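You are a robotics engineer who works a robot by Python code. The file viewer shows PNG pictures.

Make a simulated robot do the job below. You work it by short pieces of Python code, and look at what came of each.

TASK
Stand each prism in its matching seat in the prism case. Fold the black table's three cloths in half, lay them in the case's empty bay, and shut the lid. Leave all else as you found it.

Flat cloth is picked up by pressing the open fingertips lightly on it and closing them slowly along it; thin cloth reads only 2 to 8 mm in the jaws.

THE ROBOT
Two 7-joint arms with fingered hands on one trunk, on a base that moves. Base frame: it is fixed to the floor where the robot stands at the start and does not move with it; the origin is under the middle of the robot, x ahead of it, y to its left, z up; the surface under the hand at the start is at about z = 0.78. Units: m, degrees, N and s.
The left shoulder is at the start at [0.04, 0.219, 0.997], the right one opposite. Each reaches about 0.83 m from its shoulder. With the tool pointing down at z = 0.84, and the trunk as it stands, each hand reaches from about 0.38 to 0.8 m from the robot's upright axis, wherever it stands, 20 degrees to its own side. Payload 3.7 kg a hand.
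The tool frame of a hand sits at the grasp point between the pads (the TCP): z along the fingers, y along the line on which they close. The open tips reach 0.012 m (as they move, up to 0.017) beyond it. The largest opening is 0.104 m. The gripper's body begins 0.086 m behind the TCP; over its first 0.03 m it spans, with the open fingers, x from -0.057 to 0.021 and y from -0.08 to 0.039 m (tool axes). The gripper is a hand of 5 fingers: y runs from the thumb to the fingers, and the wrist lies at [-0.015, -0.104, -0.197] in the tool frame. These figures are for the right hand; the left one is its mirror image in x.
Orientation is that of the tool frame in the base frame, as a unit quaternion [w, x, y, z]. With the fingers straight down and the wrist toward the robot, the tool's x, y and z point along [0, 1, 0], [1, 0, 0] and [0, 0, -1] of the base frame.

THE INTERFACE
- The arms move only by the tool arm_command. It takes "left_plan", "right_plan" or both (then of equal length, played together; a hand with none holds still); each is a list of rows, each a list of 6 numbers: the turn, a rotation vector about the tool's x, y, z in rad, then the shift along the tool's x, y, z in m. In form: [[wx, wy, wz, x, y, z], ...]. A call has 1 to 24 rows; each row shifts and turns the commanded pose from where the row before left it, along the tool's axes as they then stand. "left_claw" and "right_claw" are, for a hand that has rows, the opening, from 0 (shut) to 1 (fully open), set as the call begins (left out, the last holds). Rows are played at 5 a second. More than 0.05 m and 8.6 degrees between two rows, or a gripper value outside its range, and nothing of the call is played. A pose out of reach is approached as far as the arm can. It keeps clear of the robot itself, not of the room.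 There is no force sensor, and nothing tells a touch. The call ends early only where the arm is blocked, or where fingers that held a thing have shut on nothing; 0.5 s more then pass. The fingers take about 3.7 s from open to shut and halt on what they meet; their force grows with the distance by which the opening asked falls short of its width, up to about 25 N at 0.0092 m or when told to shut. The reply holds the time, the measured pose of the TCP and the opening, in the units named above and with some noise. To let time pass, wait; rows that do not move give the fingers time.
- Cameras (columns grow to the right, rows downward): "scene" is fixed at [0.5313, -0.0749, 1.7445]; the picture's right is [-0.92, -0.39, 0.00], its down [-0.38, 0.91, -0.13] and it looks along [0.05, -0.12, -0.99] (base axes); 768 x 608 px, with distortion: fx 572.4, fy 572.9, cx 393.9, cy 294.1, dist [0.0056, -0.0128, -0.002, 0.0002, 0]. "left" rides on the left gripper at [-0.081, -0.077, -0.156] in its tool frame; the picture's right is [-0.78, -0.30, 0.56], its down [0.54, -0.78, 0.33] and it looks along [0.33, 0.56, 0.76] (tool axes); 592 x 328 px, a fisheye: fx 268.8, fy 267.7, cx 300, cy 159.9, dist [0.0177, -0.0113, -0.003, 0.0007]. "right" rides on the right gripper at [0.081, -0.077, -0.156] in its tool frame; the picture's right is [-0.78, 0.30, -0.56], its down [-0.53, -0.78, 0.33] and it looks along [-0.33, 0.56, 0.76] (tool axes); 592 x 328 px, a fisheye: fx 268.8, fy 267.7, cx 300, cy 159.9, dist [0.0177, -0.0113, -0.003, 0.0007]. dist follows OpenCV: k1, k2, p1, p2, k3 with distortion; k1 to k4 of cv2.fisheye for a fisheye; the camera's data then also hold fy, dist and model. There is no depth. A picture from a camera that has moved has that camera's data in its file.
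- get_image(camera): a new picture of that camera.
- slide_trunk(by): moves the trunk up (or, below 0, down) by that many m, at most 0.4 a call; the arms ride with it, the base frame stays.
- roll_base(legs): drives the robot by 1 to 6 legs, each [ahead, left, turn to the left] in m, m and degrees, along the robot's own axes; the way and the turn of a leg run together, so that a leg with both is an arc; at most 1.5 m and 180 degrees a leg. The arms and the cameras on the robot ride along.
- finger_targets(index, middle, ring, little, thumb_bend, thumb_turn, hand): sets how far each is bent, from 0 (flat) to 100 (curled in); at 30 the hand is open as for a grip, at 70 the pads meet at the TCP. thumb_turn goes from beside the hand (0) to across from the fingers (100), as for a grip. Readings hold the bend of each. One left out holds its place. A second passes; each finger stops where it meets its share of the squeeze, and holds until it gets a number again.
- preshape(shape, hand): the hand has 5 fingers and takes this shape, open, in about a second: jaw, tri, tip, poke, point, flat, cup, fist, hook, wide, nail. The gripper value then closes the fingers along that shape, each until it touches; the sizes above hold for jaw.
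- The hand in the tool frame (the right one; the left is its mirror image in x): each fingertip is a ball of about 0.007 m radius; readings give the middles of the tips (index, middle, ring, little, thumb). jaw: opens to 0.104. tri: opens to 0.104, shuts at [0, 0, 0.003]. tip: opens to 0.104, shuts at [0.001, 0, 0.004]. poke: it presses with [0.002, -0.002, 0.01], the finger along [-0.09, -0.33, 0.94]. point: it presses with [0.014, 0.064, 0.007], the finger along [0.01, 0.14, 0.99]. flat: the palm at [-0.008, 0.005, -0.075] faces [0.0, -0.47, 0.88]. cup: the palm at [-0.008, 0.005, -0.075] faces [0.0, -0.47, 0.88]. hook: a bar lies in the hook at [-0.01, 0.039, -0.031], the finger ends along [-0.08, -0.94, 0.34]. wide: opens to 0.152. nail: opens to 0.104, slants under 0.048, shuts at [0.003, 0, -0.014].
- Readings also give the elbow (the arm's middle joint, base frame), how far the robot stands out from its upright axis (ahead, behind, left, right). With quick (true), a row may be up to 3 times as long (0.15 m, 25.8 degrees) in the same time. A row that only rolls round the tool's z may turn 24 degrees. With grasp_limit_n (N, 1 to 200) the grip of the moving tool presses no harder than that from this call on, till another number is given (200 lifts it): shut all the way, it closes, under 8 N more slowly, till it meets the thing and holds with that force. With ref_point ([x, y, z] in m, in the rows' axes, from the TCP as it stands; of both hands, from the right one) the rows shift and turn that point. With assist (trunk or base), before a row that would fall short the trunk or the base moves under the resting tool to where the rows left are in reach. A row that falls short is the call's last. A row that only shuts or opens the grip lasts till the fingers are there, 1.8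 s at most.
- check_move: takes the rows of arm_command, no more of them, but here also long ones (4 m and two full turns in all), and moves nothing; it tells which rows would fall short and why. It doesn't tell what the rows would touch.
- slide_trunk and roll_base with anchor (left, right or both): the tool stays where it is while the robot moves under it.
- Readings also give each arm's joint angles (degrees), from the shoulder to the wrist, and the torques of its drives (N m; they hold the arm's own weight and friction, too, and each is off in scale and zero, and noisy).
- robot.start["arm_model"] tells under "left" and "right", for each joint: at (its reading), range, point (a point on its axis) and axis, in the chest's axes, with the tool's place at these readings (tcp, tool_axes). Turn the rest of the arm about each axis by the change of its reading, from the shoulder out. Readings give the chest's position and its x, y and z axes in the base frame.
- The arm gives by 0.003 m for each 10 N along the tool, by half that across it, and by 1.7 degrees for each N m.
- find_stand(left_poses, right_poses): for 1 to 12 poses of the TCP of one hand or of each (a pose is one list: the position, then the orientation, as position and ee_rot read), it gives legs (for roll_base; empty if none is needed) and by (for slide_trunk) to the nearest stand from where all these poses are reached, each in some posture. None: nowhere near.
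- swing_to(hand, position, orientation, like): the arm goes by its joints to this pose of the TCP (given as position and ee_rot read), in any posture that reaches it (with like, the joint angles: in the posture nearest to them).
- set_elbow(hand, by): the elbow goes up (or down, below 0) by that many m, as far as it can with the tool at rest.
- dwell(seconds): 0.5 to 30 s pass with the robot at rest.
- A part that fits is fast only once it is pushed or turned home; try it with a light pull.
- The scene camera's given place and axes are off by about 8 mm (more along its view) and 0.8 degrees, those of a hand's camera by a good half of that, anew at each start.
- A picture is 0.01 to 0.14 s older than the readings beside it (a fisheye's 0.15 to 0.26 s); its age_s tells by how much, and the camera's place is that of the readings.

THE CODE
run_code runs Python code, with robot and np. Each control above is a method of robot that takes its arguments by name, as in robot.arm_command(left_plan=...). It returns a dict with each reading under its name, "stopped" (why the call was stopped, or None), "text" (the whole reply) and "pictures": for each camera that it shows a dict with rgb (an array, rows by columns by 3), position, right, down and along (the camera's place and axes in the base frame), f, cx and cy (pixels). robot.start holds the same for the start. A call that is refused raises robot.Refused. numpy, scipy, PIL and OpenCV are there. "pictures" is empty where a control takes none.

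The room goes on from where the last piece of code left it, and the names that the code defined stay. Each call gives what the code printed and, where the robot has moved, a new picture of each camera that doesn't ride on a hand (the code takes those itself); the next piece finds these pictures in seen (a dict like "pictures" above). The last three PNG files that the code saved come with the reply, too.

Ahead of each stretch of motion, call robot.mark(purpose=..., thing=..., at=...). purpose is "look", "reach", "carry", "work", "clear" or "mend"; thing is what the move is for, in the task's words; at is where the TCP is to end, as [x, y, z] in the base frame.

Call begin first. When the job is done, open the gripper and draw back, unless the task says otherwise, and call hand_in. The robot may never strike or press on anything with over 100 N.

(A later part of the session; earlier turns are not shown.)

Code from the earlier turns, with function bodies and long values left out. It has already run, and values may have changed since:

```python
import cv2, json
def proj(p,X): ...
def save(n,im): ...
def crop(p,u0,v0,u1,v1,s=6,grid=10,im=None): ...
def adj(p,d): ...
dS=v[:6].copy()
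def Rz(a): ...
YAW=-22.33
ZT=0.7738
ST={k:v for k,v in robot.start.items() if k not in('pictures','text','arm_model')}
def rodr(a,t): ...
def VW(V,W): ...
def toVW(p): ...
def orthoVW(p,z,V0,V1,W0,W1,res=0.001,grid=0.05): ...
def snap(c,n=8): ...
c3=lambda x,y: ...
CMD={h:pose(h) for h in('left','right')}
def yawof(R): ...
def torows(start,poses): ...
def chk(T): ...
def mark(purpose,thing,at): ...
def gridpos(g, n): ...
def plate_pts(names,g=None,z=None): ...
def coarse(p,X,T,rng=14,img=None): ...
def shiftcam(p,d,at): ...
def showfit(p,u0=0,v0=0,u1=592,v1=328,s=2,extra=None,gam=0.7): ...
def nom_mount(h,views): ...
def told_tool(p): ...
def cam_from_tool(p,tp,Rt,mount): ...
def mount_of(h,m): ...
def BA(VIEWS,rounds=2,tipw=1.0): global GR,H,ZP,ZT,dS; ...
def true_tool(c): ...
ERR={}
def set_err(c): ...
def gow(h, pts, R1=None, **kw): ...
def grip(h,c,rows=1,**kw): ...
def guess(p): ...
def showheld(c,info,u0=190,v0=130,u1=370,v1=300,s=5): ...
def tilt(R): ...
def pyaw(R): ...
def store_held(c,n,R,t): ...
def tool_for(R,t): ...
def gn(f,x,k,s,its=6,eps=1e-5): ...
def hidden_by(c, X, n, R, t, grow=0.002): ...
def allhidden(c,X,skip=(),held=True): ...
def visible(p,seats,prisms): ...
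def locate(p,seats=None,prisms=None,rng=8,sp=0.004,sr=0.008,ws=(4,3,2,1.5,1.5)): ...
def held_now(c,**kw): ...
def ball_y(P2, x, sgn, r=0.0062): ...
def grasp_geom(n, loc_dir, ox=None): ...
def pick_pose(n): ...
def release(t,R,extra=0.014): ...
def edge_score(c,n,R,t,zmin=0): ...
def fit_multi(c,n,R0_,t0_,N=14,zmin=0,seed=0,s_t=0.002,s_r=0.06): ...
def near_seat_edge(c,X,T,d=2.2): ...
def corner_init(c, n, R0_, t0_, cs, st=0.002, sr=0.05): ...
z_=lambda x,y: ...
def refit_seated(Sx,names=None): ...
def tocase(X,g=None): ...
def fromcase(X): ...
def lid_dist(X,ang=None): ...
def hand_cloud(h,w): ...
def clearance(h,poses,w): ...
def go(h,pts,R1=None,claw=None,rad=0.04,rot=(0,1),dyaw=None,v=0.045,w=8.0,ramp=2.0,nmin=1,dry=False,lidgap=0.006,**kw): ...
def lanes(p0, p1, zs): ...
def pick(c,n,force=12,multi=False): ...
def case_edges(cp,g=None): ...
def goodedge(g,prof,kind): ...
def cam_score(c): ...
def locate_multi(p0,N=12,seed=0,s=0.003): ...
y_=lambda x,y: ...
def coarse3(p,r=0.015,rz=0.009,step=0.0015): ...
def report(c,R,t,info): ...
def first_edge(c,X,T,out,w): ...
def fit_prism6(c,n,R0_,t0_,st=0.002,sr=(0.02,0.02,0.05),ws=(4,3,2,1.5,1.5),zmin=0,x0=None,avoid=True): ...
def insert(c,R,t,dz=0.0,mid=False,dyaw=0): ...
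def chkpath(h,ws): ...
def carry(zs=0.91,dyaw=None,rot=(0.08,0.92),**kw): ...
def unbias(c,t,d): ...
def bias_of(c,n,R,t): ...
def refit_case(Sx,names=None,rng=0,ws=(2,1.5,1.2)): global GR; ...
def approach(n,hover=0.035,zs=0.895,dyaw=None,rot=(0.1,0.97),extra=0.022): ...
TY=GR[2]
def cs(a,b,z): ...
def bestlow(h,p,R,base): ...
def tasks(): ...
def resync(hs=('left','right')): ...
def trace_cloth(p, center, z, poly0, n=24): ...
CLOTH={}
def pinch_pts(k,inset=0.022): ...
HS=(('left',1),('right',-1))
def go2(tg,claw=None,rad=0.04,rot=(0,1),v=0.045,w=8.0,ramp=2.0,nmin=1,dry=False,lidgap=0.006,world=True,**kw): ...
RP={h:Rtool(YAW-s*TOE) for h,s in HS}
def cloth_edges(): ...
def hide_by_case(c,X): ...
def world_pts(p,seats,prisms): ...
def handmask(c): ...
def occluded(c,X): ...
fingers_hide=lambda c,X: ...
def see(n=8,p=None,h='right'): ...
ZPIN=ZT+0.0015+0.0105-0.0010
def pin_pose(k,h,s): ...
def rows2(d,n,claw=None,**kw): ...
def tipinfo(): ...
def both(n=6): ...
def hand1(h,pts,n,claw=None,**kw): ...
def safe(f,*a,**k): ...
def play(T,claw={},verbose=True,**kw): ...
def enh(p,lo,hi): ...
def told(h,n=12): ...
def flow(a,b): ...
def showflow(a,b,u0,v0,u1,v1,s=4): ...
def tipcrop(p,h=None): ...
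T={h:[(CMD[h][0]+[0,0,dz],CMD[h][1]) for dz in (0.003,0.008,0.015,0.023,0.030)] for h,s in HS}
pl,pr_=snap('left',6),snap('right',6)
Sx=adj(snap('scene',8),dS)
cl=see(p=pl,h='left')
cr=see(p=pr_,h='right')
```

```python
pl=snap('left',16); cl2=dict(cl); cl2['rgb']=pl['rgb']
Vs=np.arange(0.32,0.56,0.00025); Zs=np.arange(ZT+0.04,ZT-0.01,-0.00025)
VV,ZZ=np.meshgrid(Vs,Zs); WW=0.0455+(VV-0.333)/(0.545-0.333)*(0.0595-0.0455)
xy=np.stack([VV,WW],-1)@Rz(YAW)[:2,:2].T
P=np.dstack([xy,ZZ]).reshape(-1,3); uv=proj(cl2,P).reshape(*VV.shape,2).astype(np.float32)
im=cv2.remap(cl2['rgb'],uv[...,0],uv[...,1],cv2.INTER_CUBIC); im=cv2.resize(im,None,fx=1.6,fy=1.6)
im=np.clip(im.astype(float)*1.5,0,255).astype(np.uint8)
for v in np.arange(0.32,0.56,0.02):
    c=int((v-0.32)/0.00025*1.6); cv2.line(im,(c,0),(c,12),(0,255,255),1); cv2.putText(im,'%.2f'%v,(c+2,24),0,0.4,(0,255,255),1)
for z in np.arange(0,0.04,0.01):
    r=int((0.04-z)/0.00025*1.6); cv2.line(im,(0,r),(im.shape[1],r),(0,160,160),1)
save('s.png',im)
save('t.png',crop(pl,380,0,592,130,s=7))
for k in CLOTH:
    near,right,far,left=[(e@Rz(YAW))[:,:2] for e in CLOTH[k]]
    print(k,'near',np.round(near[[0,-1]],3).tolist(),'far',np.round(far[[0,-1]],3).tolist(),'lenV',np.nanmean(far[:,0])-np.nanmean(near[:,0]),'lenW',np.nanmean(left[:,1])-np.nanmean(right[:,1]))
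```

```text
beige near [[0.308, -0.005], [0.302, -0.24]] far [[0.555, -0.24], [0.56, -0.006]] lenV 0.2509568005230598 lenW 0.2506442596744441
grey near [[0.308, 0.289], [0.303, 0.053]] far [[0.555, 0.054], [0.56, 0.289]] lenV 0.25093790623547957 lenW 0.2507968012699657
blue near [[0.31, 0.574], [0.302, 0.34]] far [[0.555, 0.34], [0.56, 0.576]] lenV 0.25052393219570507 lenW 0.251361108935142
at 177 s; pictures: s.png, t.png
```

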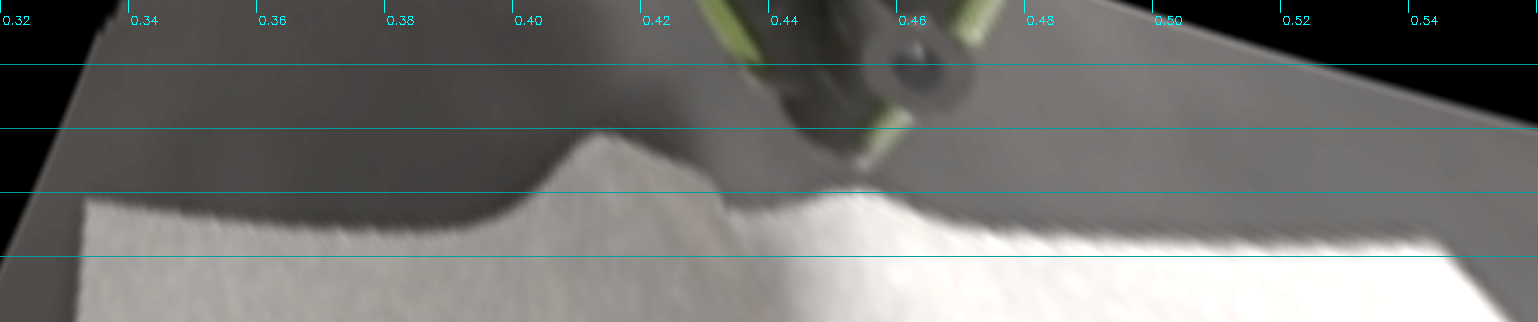

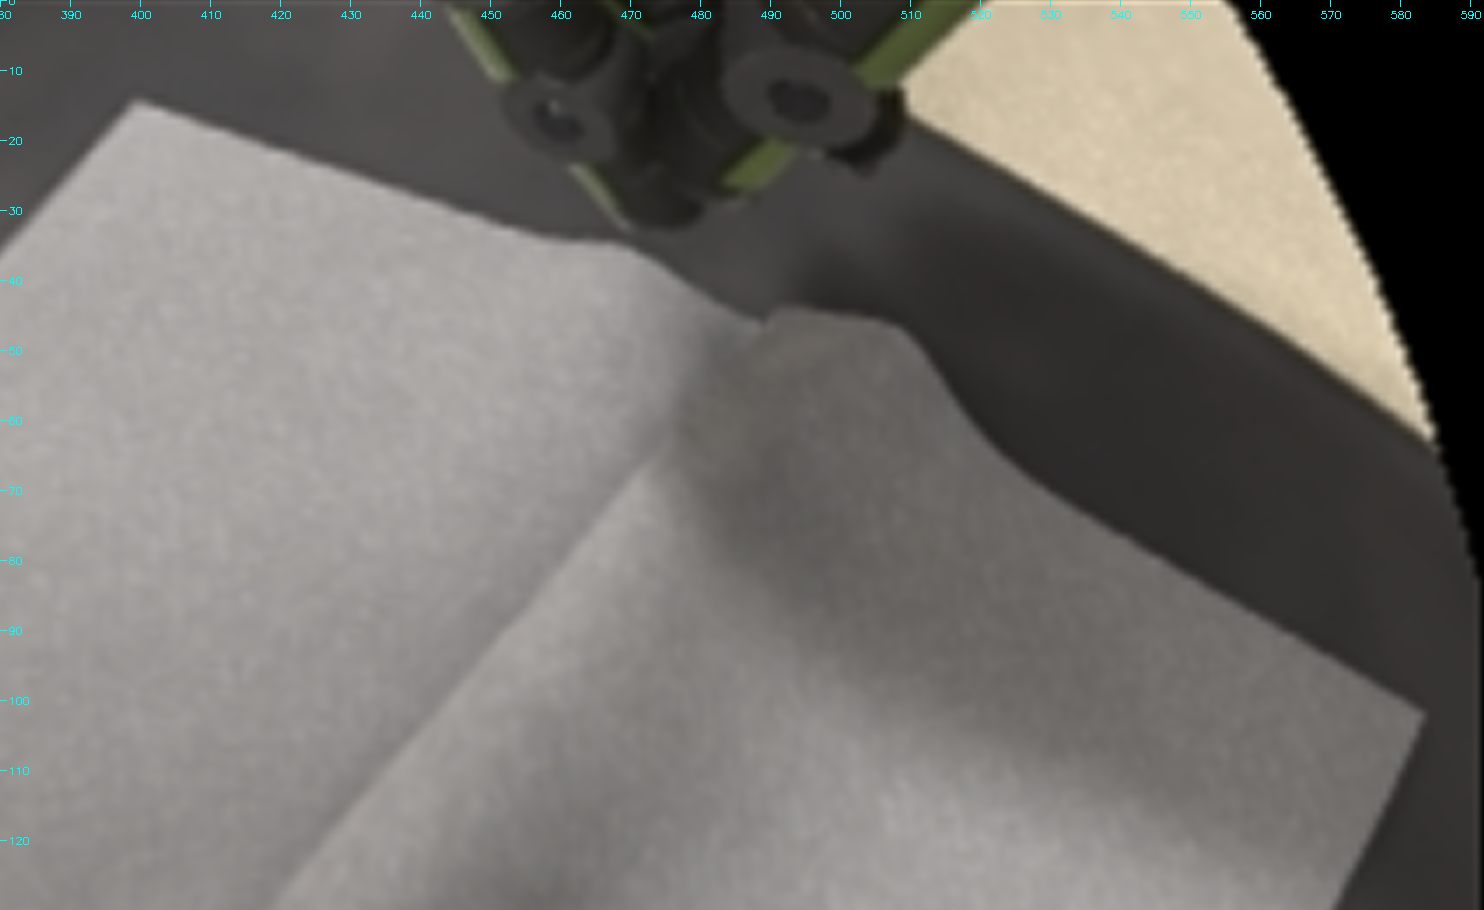

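```python
print(TY,RP,ZPIN)
rows=set()
def scan(o,d=0):
    if isinstance(o,dict):
        for h in('left','right'):
            if h+'_fingertips' in o and h+'_opening' in o:
                f=o[h+'_fingertips']; rows.add((o.get('time_s'),h,o.get(h+'_shape'),o[h+'_opening'],tuple(f[0]),tuple(f[1]),tuple(f[4]),o[h+'_position'][2]))
        if d<3:
            for v in list(o.values()): scan(v,d+1)
    elif isinstance(o,(list,tuple)) and d<3 and len(o)<200:
        for v in o: scan(v,d+1)
for k,v in list(globals().items()):
    if not k.startswith('__'): scan(v)
seenr=set()
for r in sorted(rows,key=lambda r:(r[1],r[3])):
    key=(r[1],r[2],round(r[3],3),r[0] if r[0]>150 else 0)
    if key in seenr: continue
    seenr.add(key); print(r)
import linecache
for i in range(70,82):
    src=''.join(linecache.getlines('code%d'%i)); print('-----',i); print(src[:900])
```

```text
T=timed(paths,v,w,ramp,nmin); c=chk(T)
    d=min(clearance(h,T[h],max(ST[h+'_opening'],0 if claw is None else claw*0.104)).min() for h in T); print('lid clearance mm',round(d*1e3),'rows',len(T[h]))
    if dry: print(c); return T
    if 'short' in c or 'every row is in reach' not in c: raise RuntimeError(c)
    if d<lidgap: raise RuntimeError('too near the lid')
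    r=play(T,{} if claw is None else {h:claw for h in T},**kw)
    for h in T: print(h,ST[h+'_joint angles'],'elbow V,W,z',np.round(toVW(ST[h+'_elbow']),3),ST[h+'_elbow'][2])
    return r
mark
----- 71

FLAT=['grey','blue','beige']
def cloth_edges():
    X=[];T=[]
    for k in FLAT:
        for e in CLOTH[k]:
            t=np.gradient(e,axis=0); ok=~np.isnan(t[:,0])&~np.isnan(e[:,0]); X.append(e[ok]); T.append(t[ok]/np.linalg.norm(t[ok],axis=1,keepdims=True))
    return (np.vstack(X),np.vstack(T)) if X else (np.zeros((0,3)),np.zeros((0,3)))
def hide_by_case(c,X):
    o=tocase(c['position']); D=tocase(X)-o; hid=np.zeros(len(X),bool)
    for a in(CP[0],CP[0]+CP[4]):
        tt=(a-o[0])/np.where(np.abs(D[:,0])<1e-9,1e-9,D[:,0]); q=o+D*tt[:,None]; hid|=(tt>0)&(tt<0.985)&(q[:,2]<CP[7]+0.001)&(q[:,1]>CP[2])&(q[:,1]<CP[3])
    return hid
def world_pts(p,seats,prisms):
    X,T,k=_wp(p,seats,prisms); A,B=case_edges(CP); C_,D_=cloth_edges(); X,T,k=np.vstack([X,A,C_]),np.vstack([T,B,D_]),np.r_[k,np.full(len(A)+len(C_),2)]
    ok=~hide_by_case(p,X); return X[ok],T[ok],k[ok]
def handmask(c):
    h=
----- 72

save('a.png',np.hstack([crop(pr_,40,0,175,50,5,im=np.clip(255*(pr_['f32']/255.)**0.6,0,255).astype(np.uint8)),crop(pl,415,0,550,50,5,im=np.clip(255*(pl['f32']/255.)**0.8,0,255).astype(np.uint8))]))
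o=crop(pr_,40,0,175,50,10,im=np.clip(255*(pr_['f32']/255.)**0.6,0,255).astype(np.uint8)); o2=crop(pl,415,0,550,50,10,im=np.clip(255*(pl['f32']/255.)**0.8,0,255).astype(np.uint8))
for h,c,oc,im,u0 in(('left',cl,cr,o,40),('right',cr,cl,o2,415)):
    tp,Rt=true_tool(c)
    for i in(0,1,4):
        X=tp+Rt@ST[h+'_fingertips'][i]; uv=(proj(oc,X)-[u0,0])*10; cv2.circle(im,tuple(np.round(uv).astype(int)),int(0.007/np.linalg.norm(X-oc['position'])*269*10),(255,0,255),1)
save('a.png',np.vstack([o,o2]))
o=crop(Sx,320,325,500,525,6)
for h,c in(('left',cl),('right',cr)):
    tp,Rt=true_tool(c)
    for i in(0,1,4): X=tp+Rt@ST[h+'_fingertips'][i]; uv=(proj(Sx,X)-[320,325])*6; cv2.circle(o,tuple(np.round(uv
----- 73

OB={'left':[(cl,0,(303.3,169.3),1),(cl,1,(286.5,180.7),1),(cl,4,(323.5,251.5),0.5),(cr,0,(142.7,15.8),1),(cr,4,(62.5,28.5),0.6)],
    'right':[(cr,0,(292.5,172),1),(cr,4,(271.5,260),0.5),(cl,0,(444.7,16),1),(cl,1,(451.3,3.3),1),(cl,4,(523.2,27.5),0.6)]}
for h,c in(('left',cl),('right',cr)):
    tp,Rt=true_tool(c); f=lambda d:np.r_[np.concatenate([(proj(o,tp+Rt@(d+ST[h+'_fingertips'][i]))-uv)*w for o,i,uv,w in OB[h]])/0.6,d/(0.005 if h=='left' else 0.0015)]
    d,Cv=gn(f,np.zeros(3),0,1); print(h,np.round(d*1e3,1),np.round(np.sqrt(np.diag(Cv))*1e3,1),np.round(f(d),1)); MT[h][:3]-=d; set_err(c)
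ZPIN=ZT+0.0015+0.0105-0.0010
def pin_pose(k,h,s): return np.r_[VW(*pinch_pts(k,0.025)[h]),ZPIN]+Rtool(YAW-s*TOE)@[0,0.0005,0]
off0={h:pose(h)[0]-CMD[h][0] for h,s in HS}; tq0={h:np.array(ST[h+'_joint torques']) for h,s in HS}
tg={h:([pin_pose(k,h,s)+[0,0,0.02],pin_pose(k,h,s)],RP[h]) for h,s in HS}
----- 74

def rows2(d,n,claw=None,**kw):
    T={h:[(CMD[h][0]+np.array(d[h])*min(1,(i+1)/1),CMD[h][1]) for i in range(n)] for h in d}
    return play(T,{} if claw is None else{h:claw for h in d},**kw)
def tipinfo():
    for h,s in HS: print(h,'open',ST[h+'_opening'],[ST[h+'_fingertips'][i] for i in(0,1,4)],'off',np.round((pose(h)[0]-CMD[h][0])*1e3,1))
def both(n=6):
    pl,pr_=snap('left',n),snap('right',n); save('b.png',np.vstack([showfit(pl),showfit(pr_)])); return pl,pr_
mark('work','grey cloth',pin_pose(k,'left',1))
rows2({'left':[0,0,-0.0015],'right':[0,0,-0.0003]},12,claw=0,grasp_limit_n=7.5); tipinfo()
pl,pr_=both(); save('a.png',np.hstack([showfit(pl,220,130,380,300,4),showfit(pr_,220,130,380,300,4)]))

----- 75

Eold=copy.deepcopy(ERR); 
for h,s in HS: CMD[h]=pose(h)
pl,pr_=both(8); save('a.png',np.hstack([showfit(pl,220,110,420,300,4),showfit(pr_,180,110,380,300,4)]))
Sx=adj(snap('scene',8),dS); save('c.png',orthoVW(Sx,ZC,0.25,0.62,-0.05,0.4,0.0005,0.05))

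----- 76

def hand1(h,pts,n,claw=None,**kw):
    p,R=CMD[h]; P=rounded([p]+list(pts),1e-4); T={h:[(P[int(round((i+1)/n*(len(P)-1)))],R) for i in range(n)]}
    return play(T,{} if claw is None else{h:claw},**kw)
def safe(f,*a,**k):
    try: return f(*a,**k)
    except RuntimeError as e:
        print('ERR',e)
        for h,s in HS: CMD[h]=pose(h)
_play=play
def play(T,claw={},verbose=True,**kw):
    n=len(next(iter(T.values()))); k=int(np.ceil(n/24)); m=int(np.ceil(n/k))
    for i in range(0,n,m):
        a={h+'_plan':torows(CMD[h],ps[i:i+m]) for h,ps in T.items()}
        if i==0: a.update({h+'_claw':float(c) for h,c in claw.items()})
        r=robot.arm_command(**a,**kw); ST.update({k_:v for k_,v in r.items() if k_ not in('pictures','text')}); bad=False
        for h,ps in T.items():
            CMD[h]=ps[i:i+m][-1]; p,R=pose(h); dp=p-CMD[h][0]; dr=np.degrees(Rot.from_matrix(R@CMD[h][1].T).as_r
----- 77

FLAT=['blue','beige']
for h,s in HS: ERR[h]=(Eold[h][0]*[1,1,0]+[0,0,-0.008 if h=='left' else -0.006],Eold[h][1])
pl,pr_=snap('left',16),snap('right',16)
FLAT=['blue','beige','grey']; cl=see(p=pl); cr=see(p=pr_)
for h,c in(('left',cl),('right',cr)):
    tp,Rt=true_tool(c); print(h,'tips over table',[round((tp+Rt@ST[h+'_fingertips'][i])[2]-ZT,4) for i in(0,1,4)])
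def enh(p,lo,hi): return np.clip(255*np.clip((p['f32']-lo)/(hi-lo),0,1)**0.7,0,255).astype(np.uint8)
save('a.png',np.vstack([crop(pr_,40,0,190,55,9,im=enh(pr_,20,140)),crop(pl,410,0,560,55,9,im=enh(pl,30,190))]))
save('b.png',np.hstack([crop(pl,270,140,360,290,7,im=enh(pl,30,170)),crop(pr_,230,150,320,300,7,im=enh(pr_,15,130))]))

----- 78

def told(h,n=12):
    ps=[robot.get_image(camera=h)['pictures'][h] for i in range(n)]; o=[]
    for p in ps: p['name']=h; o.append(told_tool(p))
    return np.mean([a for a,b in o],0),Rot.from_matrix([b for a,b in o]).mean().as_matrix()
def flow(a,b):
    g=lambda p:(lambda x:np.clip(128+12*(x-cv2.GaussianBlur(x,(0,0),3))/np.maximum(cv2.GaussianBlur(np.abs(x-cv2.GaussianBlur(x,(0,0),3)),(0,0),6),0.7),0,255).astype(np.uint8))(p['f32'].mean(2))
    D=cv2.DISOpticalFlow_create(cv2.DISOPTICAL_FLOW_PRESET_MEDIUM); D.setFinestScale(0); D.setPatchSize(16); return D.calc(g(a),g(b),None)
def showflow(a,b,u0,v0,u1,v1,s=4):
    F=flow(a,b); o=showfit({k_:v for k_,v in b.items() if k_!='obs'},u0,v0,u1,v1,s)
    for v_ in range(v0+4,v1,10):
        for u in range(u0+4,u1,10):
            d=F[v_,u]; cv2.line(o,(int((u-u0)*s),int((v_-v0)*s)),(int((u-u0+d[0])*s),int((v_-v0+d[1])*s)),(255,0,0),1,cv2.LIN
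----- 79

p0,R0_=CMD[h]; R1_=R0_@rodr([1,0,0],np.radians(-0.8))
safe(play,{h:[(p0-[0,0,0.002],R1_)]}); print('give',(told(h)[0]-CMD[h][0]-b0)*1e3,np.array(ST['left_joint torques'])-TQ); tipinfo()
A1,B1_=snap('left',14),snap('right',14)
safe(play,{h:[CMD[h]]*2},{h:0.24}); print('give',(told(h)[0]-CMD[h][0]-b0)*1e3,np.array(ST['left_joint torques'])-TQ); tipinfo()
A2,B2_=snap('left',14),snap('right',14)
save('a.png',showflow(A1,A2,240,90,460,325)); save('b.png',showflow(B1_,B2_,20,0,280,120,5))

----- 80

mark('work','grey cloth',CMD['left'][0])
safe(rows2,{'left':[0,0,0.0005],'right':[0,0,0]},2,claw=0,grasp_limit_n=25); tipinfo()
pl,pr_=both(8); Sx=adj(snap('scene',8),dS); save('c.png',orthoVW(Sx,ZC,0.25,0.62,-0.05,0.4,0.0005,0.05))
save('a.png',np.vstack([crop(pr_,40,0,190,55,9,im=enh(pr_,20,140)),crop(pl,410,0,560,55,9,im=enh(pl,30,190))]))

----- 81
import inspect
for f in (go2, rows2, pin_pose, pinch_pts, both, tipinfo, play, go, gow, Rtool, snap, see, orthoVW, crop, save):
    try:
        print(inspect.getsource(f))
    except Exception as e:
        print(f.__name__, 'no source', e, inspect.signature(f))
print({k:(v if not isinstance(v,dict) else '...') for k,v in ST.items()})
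at 177 s; pictures: none, as the robot has not moved
```

```python
print(TY,RP,ZPIN)
seenr=set()
for r in sorted(rows,key=lambda r:(r[1],r[3])):
    key=(r[1],r[2],round(r[3],3),r[0] if r[0]>150 else 0)
    if key in seenr: continue
    seenr.add(key); print(r[0],r[1][0],r[2],r[3],*[np.round(np.array(x)*1e3,1).tolist() for x in r[4:7]],r[7])
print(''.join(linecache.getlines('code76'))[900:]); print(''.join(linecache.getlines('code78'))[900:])
```

```text
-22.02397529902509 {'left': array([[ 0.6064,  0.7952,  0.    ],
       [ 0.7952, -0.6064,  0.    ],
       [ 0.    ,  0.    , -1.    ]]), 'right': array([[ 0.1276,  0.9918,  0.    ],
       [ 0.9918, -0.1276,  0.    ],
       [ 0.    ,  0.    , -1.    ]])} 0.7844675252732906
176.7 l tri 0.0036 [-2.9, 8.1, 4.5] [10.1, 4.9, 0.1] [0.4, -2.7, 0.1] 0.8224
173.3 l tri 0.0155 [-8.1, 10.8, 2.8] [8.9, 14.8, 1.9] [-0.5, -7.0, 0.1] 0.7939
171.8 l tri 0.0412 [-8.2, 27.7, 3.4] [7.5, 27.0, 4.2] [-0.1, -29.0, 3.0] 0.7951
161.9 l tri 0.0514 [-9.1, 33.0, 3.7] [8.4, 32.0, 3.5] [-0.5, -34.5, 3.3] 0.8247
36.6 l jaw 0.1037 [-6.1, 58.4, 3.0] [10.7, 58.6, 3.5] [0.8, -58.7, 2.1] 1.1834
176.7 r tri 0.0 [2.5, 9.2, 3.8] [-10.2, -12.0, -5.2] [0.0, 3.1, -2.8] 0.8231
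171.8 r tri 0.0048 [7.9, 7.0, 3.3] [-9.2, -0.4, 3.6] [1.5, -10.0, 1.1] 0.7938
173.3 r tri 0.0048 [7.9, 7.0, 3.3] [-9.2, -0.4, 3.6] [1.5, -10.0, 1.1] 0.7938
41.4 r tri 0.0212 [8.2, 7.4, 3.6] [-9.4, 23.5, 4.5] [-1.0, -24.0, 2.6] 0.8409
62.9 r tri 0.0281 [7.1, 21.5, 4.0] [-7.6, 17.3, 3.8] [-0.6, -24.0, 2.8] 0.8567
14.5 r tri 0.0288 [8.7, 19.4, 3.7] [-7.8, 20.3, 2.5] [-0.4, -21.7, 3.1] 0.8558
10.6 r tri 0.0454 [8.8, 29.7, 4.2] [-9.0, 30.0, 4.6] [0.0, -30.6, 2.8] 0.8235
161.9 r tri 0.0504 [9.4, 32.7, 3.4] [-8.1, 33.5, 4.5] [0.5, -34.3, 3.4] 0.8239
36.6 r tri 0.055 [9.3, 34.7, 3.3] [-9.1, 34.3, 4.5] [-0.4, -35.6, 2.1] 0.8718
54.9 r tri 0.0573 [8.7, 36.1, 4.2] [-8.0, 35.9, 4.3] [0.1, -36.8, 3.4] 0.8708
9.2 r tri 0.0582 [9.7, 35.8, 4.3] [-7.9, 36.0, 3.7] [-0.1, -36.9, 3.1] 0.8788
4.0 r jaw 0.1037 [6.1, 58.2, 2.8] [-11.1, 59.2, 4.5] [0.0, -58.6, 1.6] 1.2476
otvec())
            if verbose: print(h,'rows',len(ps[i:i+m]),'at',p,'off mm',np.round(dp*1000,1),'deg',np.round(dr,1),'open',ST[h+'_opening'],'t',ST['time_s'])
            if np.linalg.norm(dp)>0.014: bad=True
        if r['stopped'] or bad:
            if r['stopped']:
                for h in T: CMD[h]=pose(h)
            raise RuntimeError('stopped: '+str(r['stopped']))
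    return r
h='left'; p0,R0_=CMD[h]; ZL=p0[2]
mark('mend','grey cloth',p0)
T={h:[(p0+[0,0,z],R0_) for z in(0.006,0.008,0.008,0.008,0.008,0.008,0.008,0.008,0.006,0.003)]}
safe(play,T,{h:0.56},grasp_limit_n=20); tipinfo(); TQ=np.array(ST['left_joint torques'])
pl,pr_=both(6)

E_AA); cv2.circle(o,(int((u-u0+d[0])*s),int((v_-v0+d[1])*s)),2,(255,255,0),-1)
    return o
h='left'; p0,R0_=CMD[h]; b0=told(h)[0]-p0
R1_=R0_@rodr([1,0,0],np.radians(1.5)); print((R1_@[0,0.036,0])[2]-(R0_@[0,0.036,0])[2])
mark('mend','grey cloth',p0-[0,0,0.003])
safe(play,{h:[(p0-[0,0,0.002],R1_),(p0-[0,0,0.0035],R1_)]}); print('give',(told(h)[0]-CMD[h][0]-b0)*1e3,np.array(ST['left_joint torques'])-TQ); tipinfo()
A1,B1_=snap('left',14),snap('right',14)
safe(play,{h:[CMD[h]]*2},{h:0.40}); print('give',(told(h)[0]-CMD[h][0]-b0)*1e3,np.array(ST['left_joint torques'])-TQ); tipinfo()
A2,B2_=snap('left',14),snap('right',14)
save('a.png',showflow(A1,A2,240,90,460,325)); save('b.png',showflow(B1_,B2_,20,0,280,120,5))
at 177 s; pictures: none, as the robot has not moved
```

```python
RQ={h:RP[h]@rodr([1,0,0],np.radians(-0.7)) for h,s in HS}
def P3(V,W,z): return np.r_[VW(V,W),z]
mark('mend','grey cloth',P3(0.49,0.272,0.797))
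safe(play,{h:[CMD[h]]*2 for h,s in HS},{'left':0.22,'right':0.22},grasp_limit_n=20)
tg={'left':([P3(0.475,0.271,0.816),P3(0.488,0.272,0.798)],RQ['left']),'right':([P3(0.477,0.082,0.815),P3(0.492,0.085,0.797)],RQ['right'])}
safe(go2,tg,rad=0.02,v=0.02); tipinfo()
FLAT=['blue','beige']
pl,pr_=snap('left',8),snap('right',8)
Sx=adj(snap('scene',8),dS)
save('s.png',orthoVW(Sx,ZT,0.27,0.62,-0.02,0.36,res=0.0005,grid=0.02))
save('b.png',np.vstack([cv2.resize(pl['rgb'],None,fx=1.6,fy=1.6),cv2.resize(pr_['rgb'],None,fx=1.6,fy=1.6)]))
```

```text
left rows 2 at [0.5119 0.078  0.8225] off mm [ 1.  -0.4 -1.1] deg [-0.1  0.   0. ] open 0.0225 t 178.2
right rows 2 at [ 0.4256 -0.1047  0.8229] off mm [ 0.2  0.1 -0.2] deg [-0.1  0.1 -0. ] open 0.0254 t 178.2
lid clearance mm 230 rows 6
left rows 6 at [0.5608 0.064  0.8044] off mm [ 0.6 -0.5 -1.3] deg [-0.1  0.1  0. ] open 0.0225 t 179.9
right rows 6 at [ 0.4898 -0.1053  0.8031] off mm [ 0.6  0.5 -0. ] deg [0.  0.  0.1] open 0.0254 t 179.9
left [82.1, 17.5, -97.8, 100.2, 42.4, -70.8, 77.8] elbow V,W,z [0.338 0.597] 1.0481
right [32.2, 44.4, -32.6, 113.6, 40.7, -76.6, 26.5] elbow V,W,z [ 0.178 -0.133] 0.904
left open 0.0225 [[-0.0087, 0.0178, 0.004], [0.0098, 0.0184, 0.0042], [-0.0002, -0.0202, 0.0035]] off [ 0.6 -0.5 -1.3]
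right open 0.0254 [[0.009, 0.0192, 0.0039], [-0.0096, 0.018, 0.0032], [0.0001, -0.0195, 0.002]] off [ 0.6  0.5 -0. ]
at 180 s; pictures: scene, s.png, b.png
```

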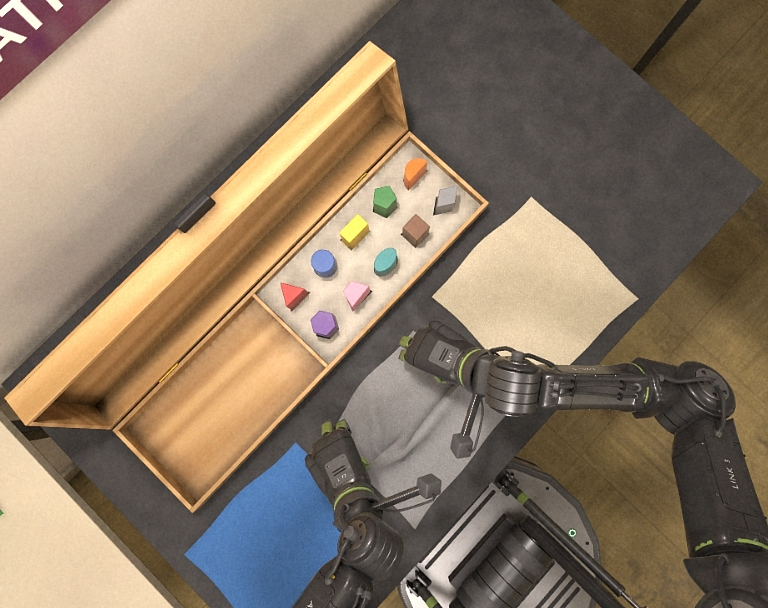

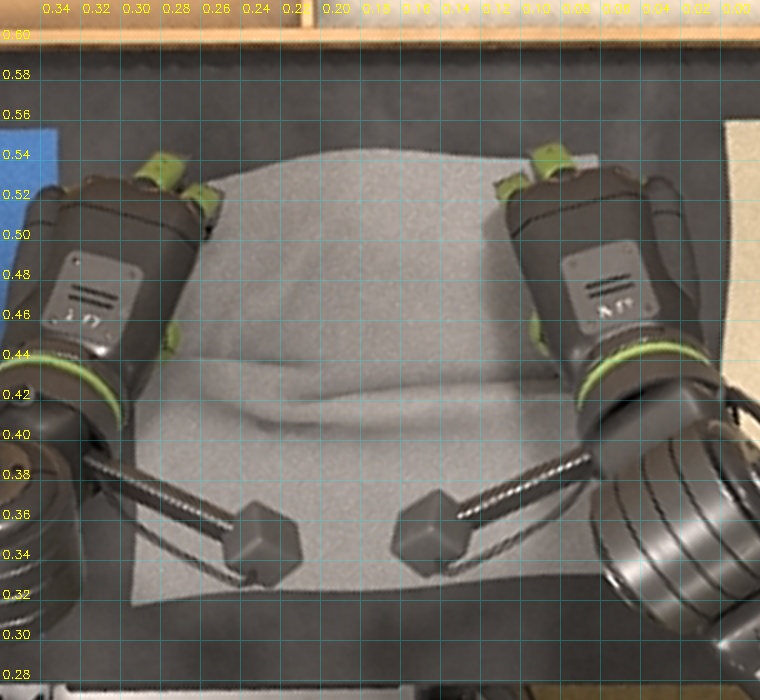

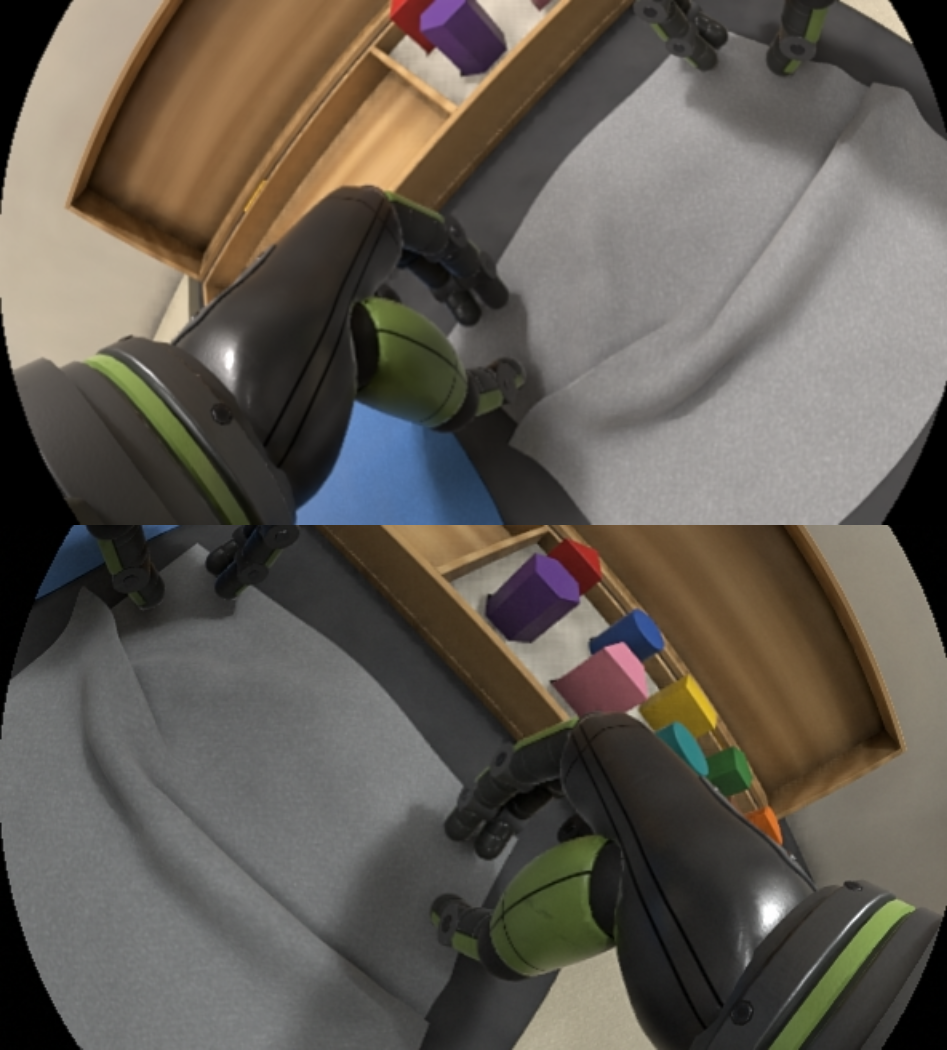

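```python
B0={h:told(h)[0]-CMD[h][0] for h,s in HS}; TQ0={h:np.array(ST[h+'_joint torques']) for h,s in HS}
def give():
    for h,s in HS: print(h,'give',np.round((told(h)[0]-CMD[h][0]-B0[h])*1e3,1),'cmd z',round(CMD[h][0][2],4),'open',ST[h+'_opening'],np.round(np.array([ST[h+'_fingertips'][i] for i in(0,1,4)])*1e3,1).tolist())
mark('mend','grey cloth',P3(0.535,0.272,0.786))
tg={'left':([P3(0.488,0.272,0.7865)],RQ['left']),'right':([P3(0.492,0.085,0.7855)],RQ['right'])}
safe(go2,tg,v=0.006); give()
```

```text
lid clearance mm 230 rows 4
left rows 4 at [0.5612 0.0642 0.7958] off mm [ 1.  -0.3  1.6] deg [-0.2  0.2  0.2] open 0.0227 t 181.2
right rows 4 at [ 0.4893 -0.1057  0.7939] off mm [0.1 0.1 2.3] deg [-0.  -0.1  0.1] open 0.0231 t 181.2
left [81.0, 17.4, -98.2, 99.5, 41.3, -70.0, 77.8] elbow V,W,z [0.337 0.597] 1.0421
right [31.1, 44.3, -32.9, 112.8, 39.9, -75.1, 26.2] elbow V,W,z [ 0.175 -0.134] 0.9011
left give [0.4 0.3 3.1] cmd z 0.7942 open 0.0227 [[-8.7, 17.8, 4.0], [9.8, 18.4, 4.2], [-0.2, -20.2, 3.5]]
right give [-0.6 -0.4  2.2] cmd z 0.7916 open 0.0231 [[7.8, 16.3, 4.3], [-9.2, 16.9, 2.6], [-0.1, -19.0, 2.7]]
at 181 s; pictures: scene
```

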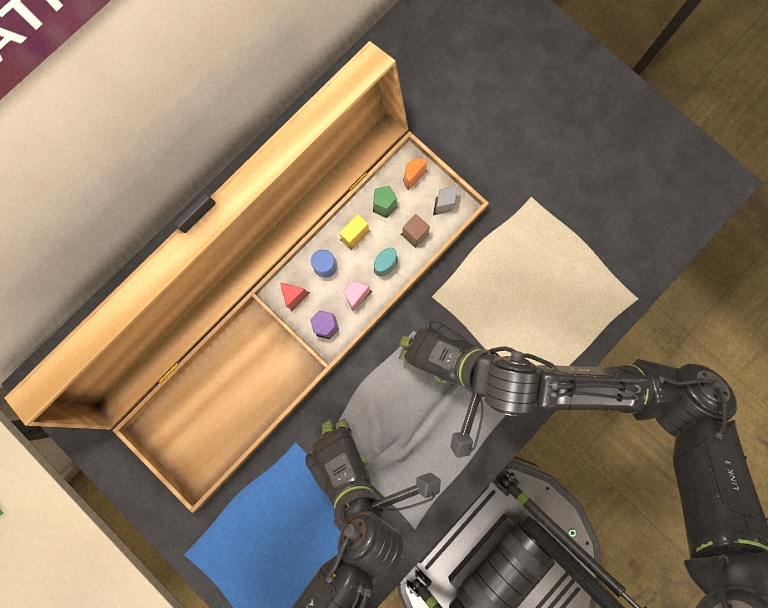

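```python
tg={'left':([P3(0.492,0.272,0.7878),P3(0.532,0.268,0.7878)],RQ['left']),'right':([P3(0.496,0.085,0.786),P3(0.528,0.082,0.786)],RQ['right'])}
safe(go2,tg,v=0.007,rad=0.002); give()
pl,pr_=snap('left',8),snap('right',8)
Sx=adj(snap('scene',8),dS)
save('s.png',orthoVW(Sx,ZT,0.27,0.62,-0.02,0.36,res=0.0005,grid=0.02))
save('b.png',np.vstack([cv2.resize(pl['rgb'],None,fx=1.6,fy=1.6),cv2.resize(pr_['rgb'],None,fx=1.6,fy=1.6)]))
```

```text
lid clearance mm 190 rows 9
left rows 9 at [0.6007 0.0442 0.7958] off mm [1.3 0.1 0.3] deg [0.1 0.3 0. ] open 0.0227 t 183.5
right rows 9 at [ 0.522  -0.1206  0.7933] off mm [0.7 1.7 1.2] deg [ 0.1 -0.1  0.4] open 0.0212 t 183.5
left [81.4, 14.5, -97.7, 88.3, 45.0, -64.5, 71.0] elbow V,W,z [0.34  0.581] 1.046
right [35.7, 40.8, -34.1, 104.3, 40.7, -73.5, 21.8] elbow V,W,z [ 0.197 -0.118] 0.9032
left give [0.9 0.6 1.6] cmd z 0.7955 open 0.0227 [[-9.0, 18.9, 4.2], [8.7, 19.0, 4.4], [-0.2, -20.2, 3.5]]
right give [0.1 0.7 1.6] cmd z 0.7921 open 0.0212 [[9.1, 15.2, 3.3], [-9.2, 16.9, 2.6], [-2.6, -13.6, 1.6]]
at 184 s; pictures: scene, s.png, b.png
```

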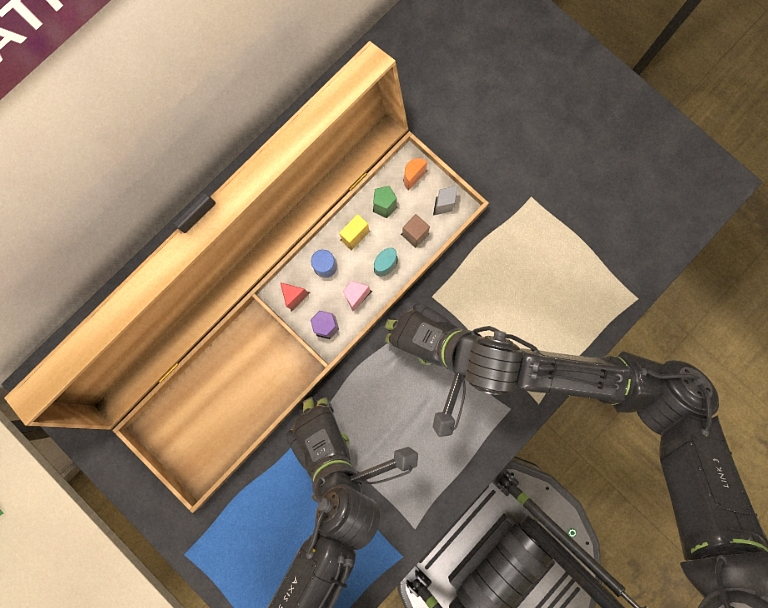

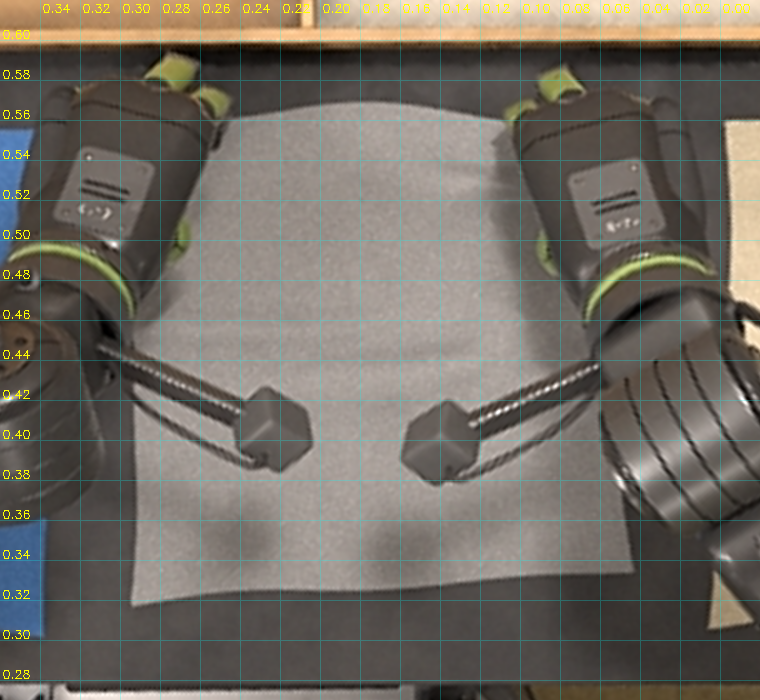

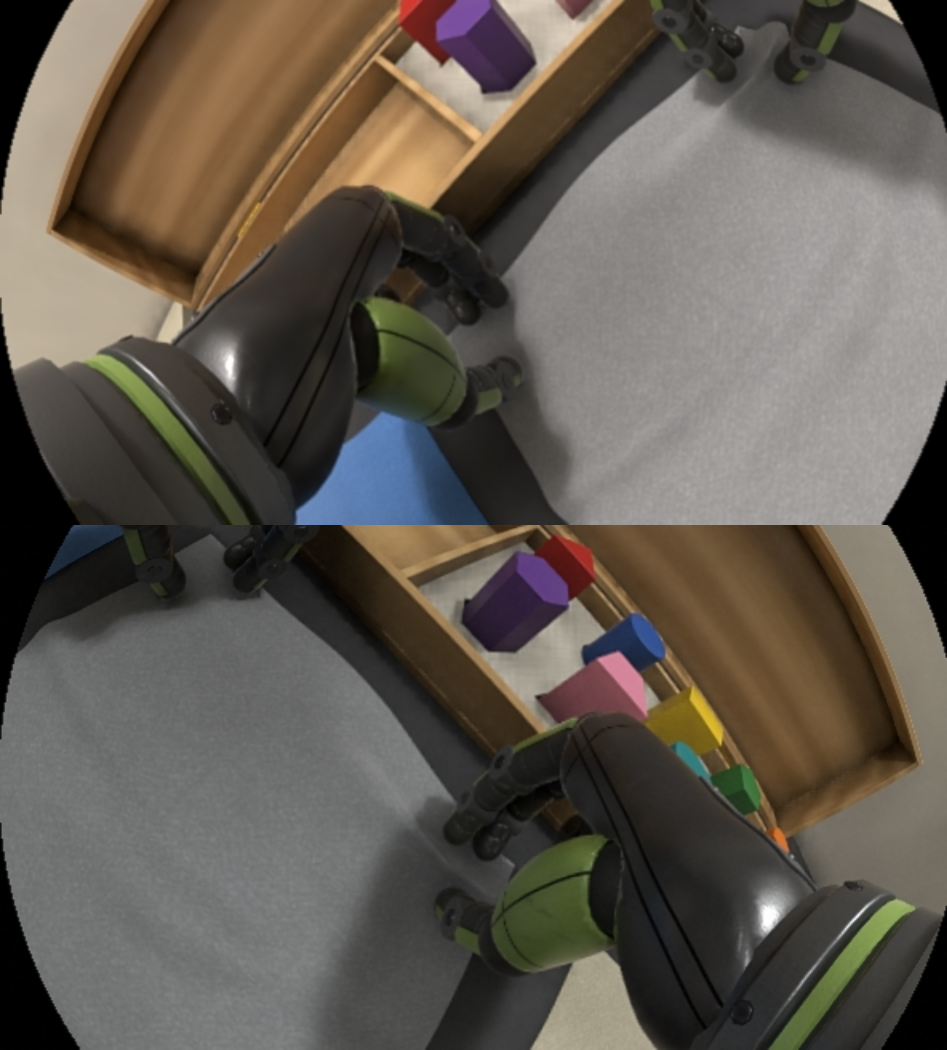

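```python
mark('reach','grey cloth',P3(0.442,0.266,0.797))
tg={'left':([P3(0.530,0.268,0.803),P3(0.446,0.266,0.803),P3(0.441,0.266,0.797)],RQ['left']),'right':([P3(0.526,0.082,0.803),P3(0.457,0.082,0.803),P3(0.452,0.082,0.797)],RQ['right'])}
safe(go2,tg,v=0.02,rad=0.012,claw=0.36); give()
pl,pr_=snap('left',8),snap('right',8)
Sx=adj(snap('scene',8),dS)
cl=see(p=pl,h='left'); cr=see(p=pr_,h='right')
for h,c in (('left',cl),('right',cr)):
    t=true_tool(c); print(h,np.round(toVW(t[0]),4),t[0][2],yawof(t[1]),ERR[h][0])
save('s.png',orthoVW(Sx,ZT,0.27,0.62,-0.02,0.36,res=0.0004,grid=0.02))
save('b.png',np.vstack([cv2.resize(pl['rgb'],None,fx=1.6,fy=1.6),cv2.resize(pr_['rgb'],None,fx=1.6,fy=1.6)]))
```

```text
lid clearance mm 186 rows 8
left rows 8 at [0.5154 0.0764 0.8035] off mm [ 0.9 -0.5 -1.2] deg [-0.2  0.2  0.1] open 0.0374 t 186.0
right rows 8 at [ 0.4514 -0.0927  0.8032] off mm [0.4 0.7 0.1] deg [ 0.1 -0.1  0.1] open 0.0361 t 186.0
left [81.1, 17.4, -98.7, 109.0, 39.2, -77.0, 84.7] elbow V,W,z [0.337 0.597] 1.044
right [26.0, 48.9, -30.4, 122.3, 40.1, -76.9, 30.5] elbow V,W,z [ 0.15  -0.152] 0.9078
left give [0.4 0.1 0.2] cmd z 0.8047 open 0.0374 [[-9.8, 25.5, 4.2], [8.7, 25.4, 4.3], [-0.5, -25.4, 2.8]]
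right give [-0.4  0.4  0. ] cmd z 0.8031 open 0.0361 [[8.6, 25.9, 3.5], [-8.6, 26.2, 3.6], [0.4, -26.5, 2.8]]
left scores [0.66 0.66 0.66 0.66 0.66] (226, 242, 264, 0.32)
err mm [-3.3  0.4 -6.5] deg [-0.7   1.38 -0.06]
right scores [0.76 0.76 0.76 0.76 0.76] (695, 716, 753, 0.27)
err mm [-0.2 -1.6 -4.9] deg [-0.36  0.5  -0.62]
left [0.4435 0.2657] 0.7982073252204407 -37.26608715381931 [-0.0033  0.0004 -0.0065]
right [0.4531 0.0834] 0.7981908264189292 -7.326566066290058 [-0.0002 -0.0016 -0.0049]
at 186 s; pictures: scene, s.png, b.png
```

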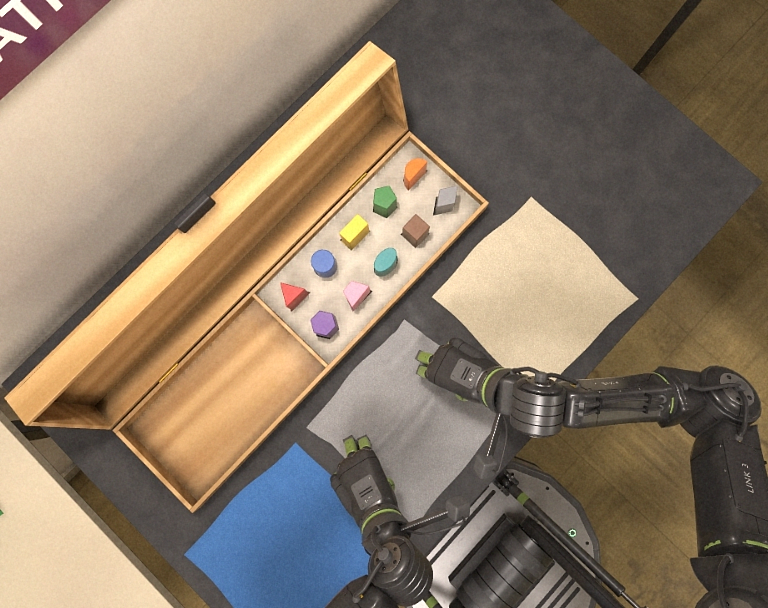

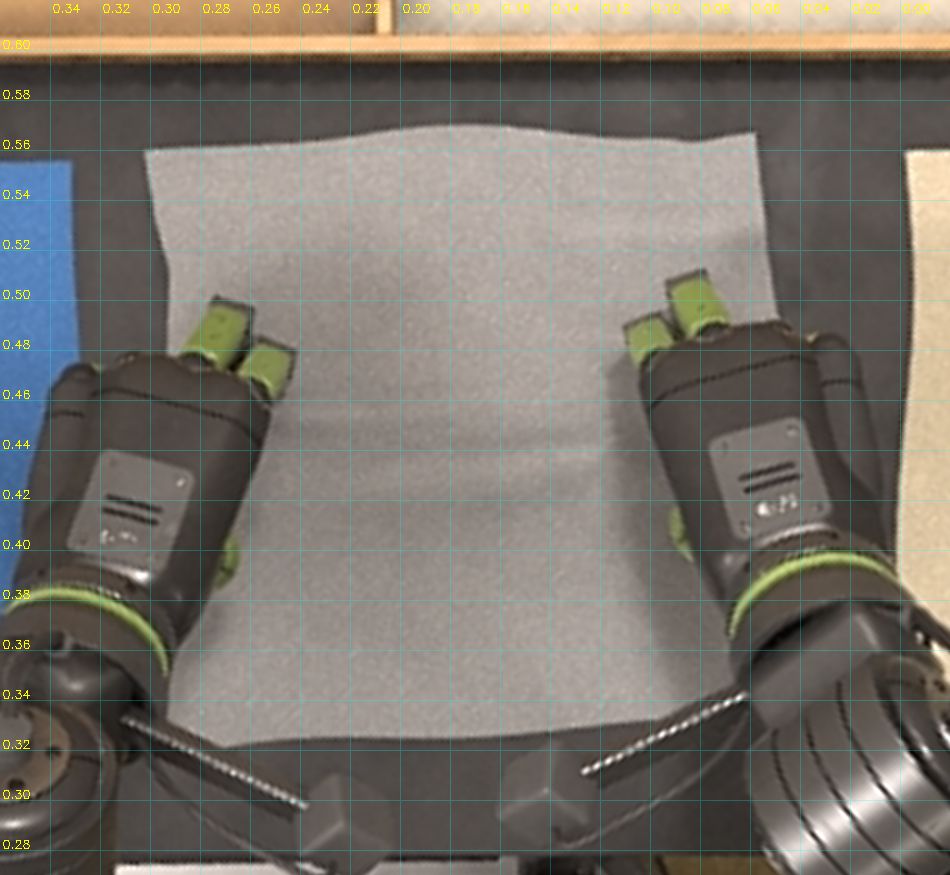

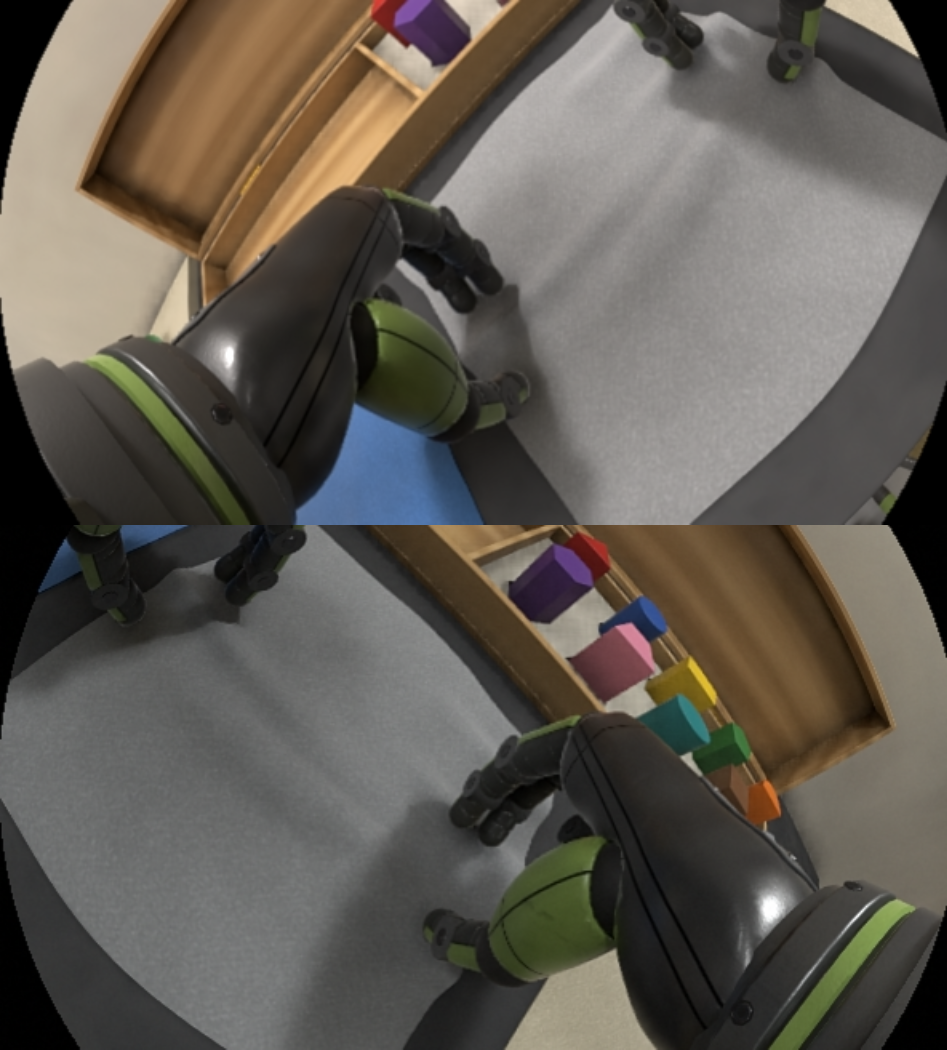

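```python
RQ['right']=RP['right']@rodr([1,0,0],np.radians(-0.5))
mark('work','grey cloth',P3(0.4415,0.266,0.788))
zl=0.7952+ERR['left'][0][2]; zr=0.7918+ERR['right'][0][2]
tg={'left':([P3(0.4415,0.266,zl)],RQ['left']),'right':([P3(0.4525,0.083,zr)],RQ['right'])}
safe(go2,tg,v=0.006); give()
safe(play,{h:[CMD[h]]*8 for h,s in HS},{'left':0,'right':0},grasp_limit_n=12); give()
pl,pr_=snap('left',8),snap('right',8)
Sx=adj(snap('scene',8),dS)
save('s.png',orthoVW(Sx,ZT,0.27,0.62,-0.02,0.36,res=0.0005,grid=0.02))
save('b.png',np.vstack([cv2.resize(pl['rgb'],None,fx=1.6,fy=1.6),cv2.resize(pr_['rgb'],None,fx=1.6,fy=1.6)]))
save('t.png',np.hstack([tipcrop(pl),tipcrop(pr_)]))
```

```text
lid clearance mm 266 rows 4
left rows 4 at [0.514  0.0775 0.7953] off mm [ 1.3 -0.4  0.1] deg [-0.1 -0.3  0.3] open 0.038 t 187.4
right rows 4 at [ 0.4511 -0.0929  0.7941] off mm [0.8 0.7 2.3] deg [-0.   0.2  0.1] open 0.0363 t 187.4
left [81.0, 17.0, -100.4, 108.7, 38.2, -76.5, 85.8] elbow V,W,z [0.336 0.594] 1.043
right [25.4, 48.5, -31.0, 121.3, 39.2, -76.1, 30.2] elbow V,W,z [ 0.149 -0.151] 0.905
left give [ 0.9 -0.   1.6] cmd z 0.7952 open 0.038 [[-9.8, 25.5, 4.2], [8.7, 25.4, 4.3], [-0.5, -25.4, 2.8]]
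right give [0.3 0.2 2.5] cmd z 0.7918 open 0.0363 [[8.6, 25.9, 3.5], [-8.6, 26.2, 3.6], [0.4, -26.5, 2.8]]
left rows 8 at [0.5132 0.0769 0.796 ] off mm [ 0.5 -1.   0.8] deg [-0.1 -0.3  0.2] open 0.0 t 191.1
right rows 8 at [ 0.4512 -0.0923  0.7942] off mm [0.9 1.3 2.4] deg [0.  0.1 0.1] open 0.0 t 191.1
left give [-0.  -0.4  2.2] cmd z 0.7952 open 0.0 [[-8.9, -0.9, 3.6], [11.1, -4.4, 2.3], [1.2, -3.1, 2.7]]
right give [0.1 0.9 2.4] cmd z 0.7918 open 0.0 [[9.4, -1.2, 3.2], [-8.5, -1.1, 3.0], [1.3, -14.0, 3.6]]
at 191 s; pictures: scene, s.png, b.png, t.png
```

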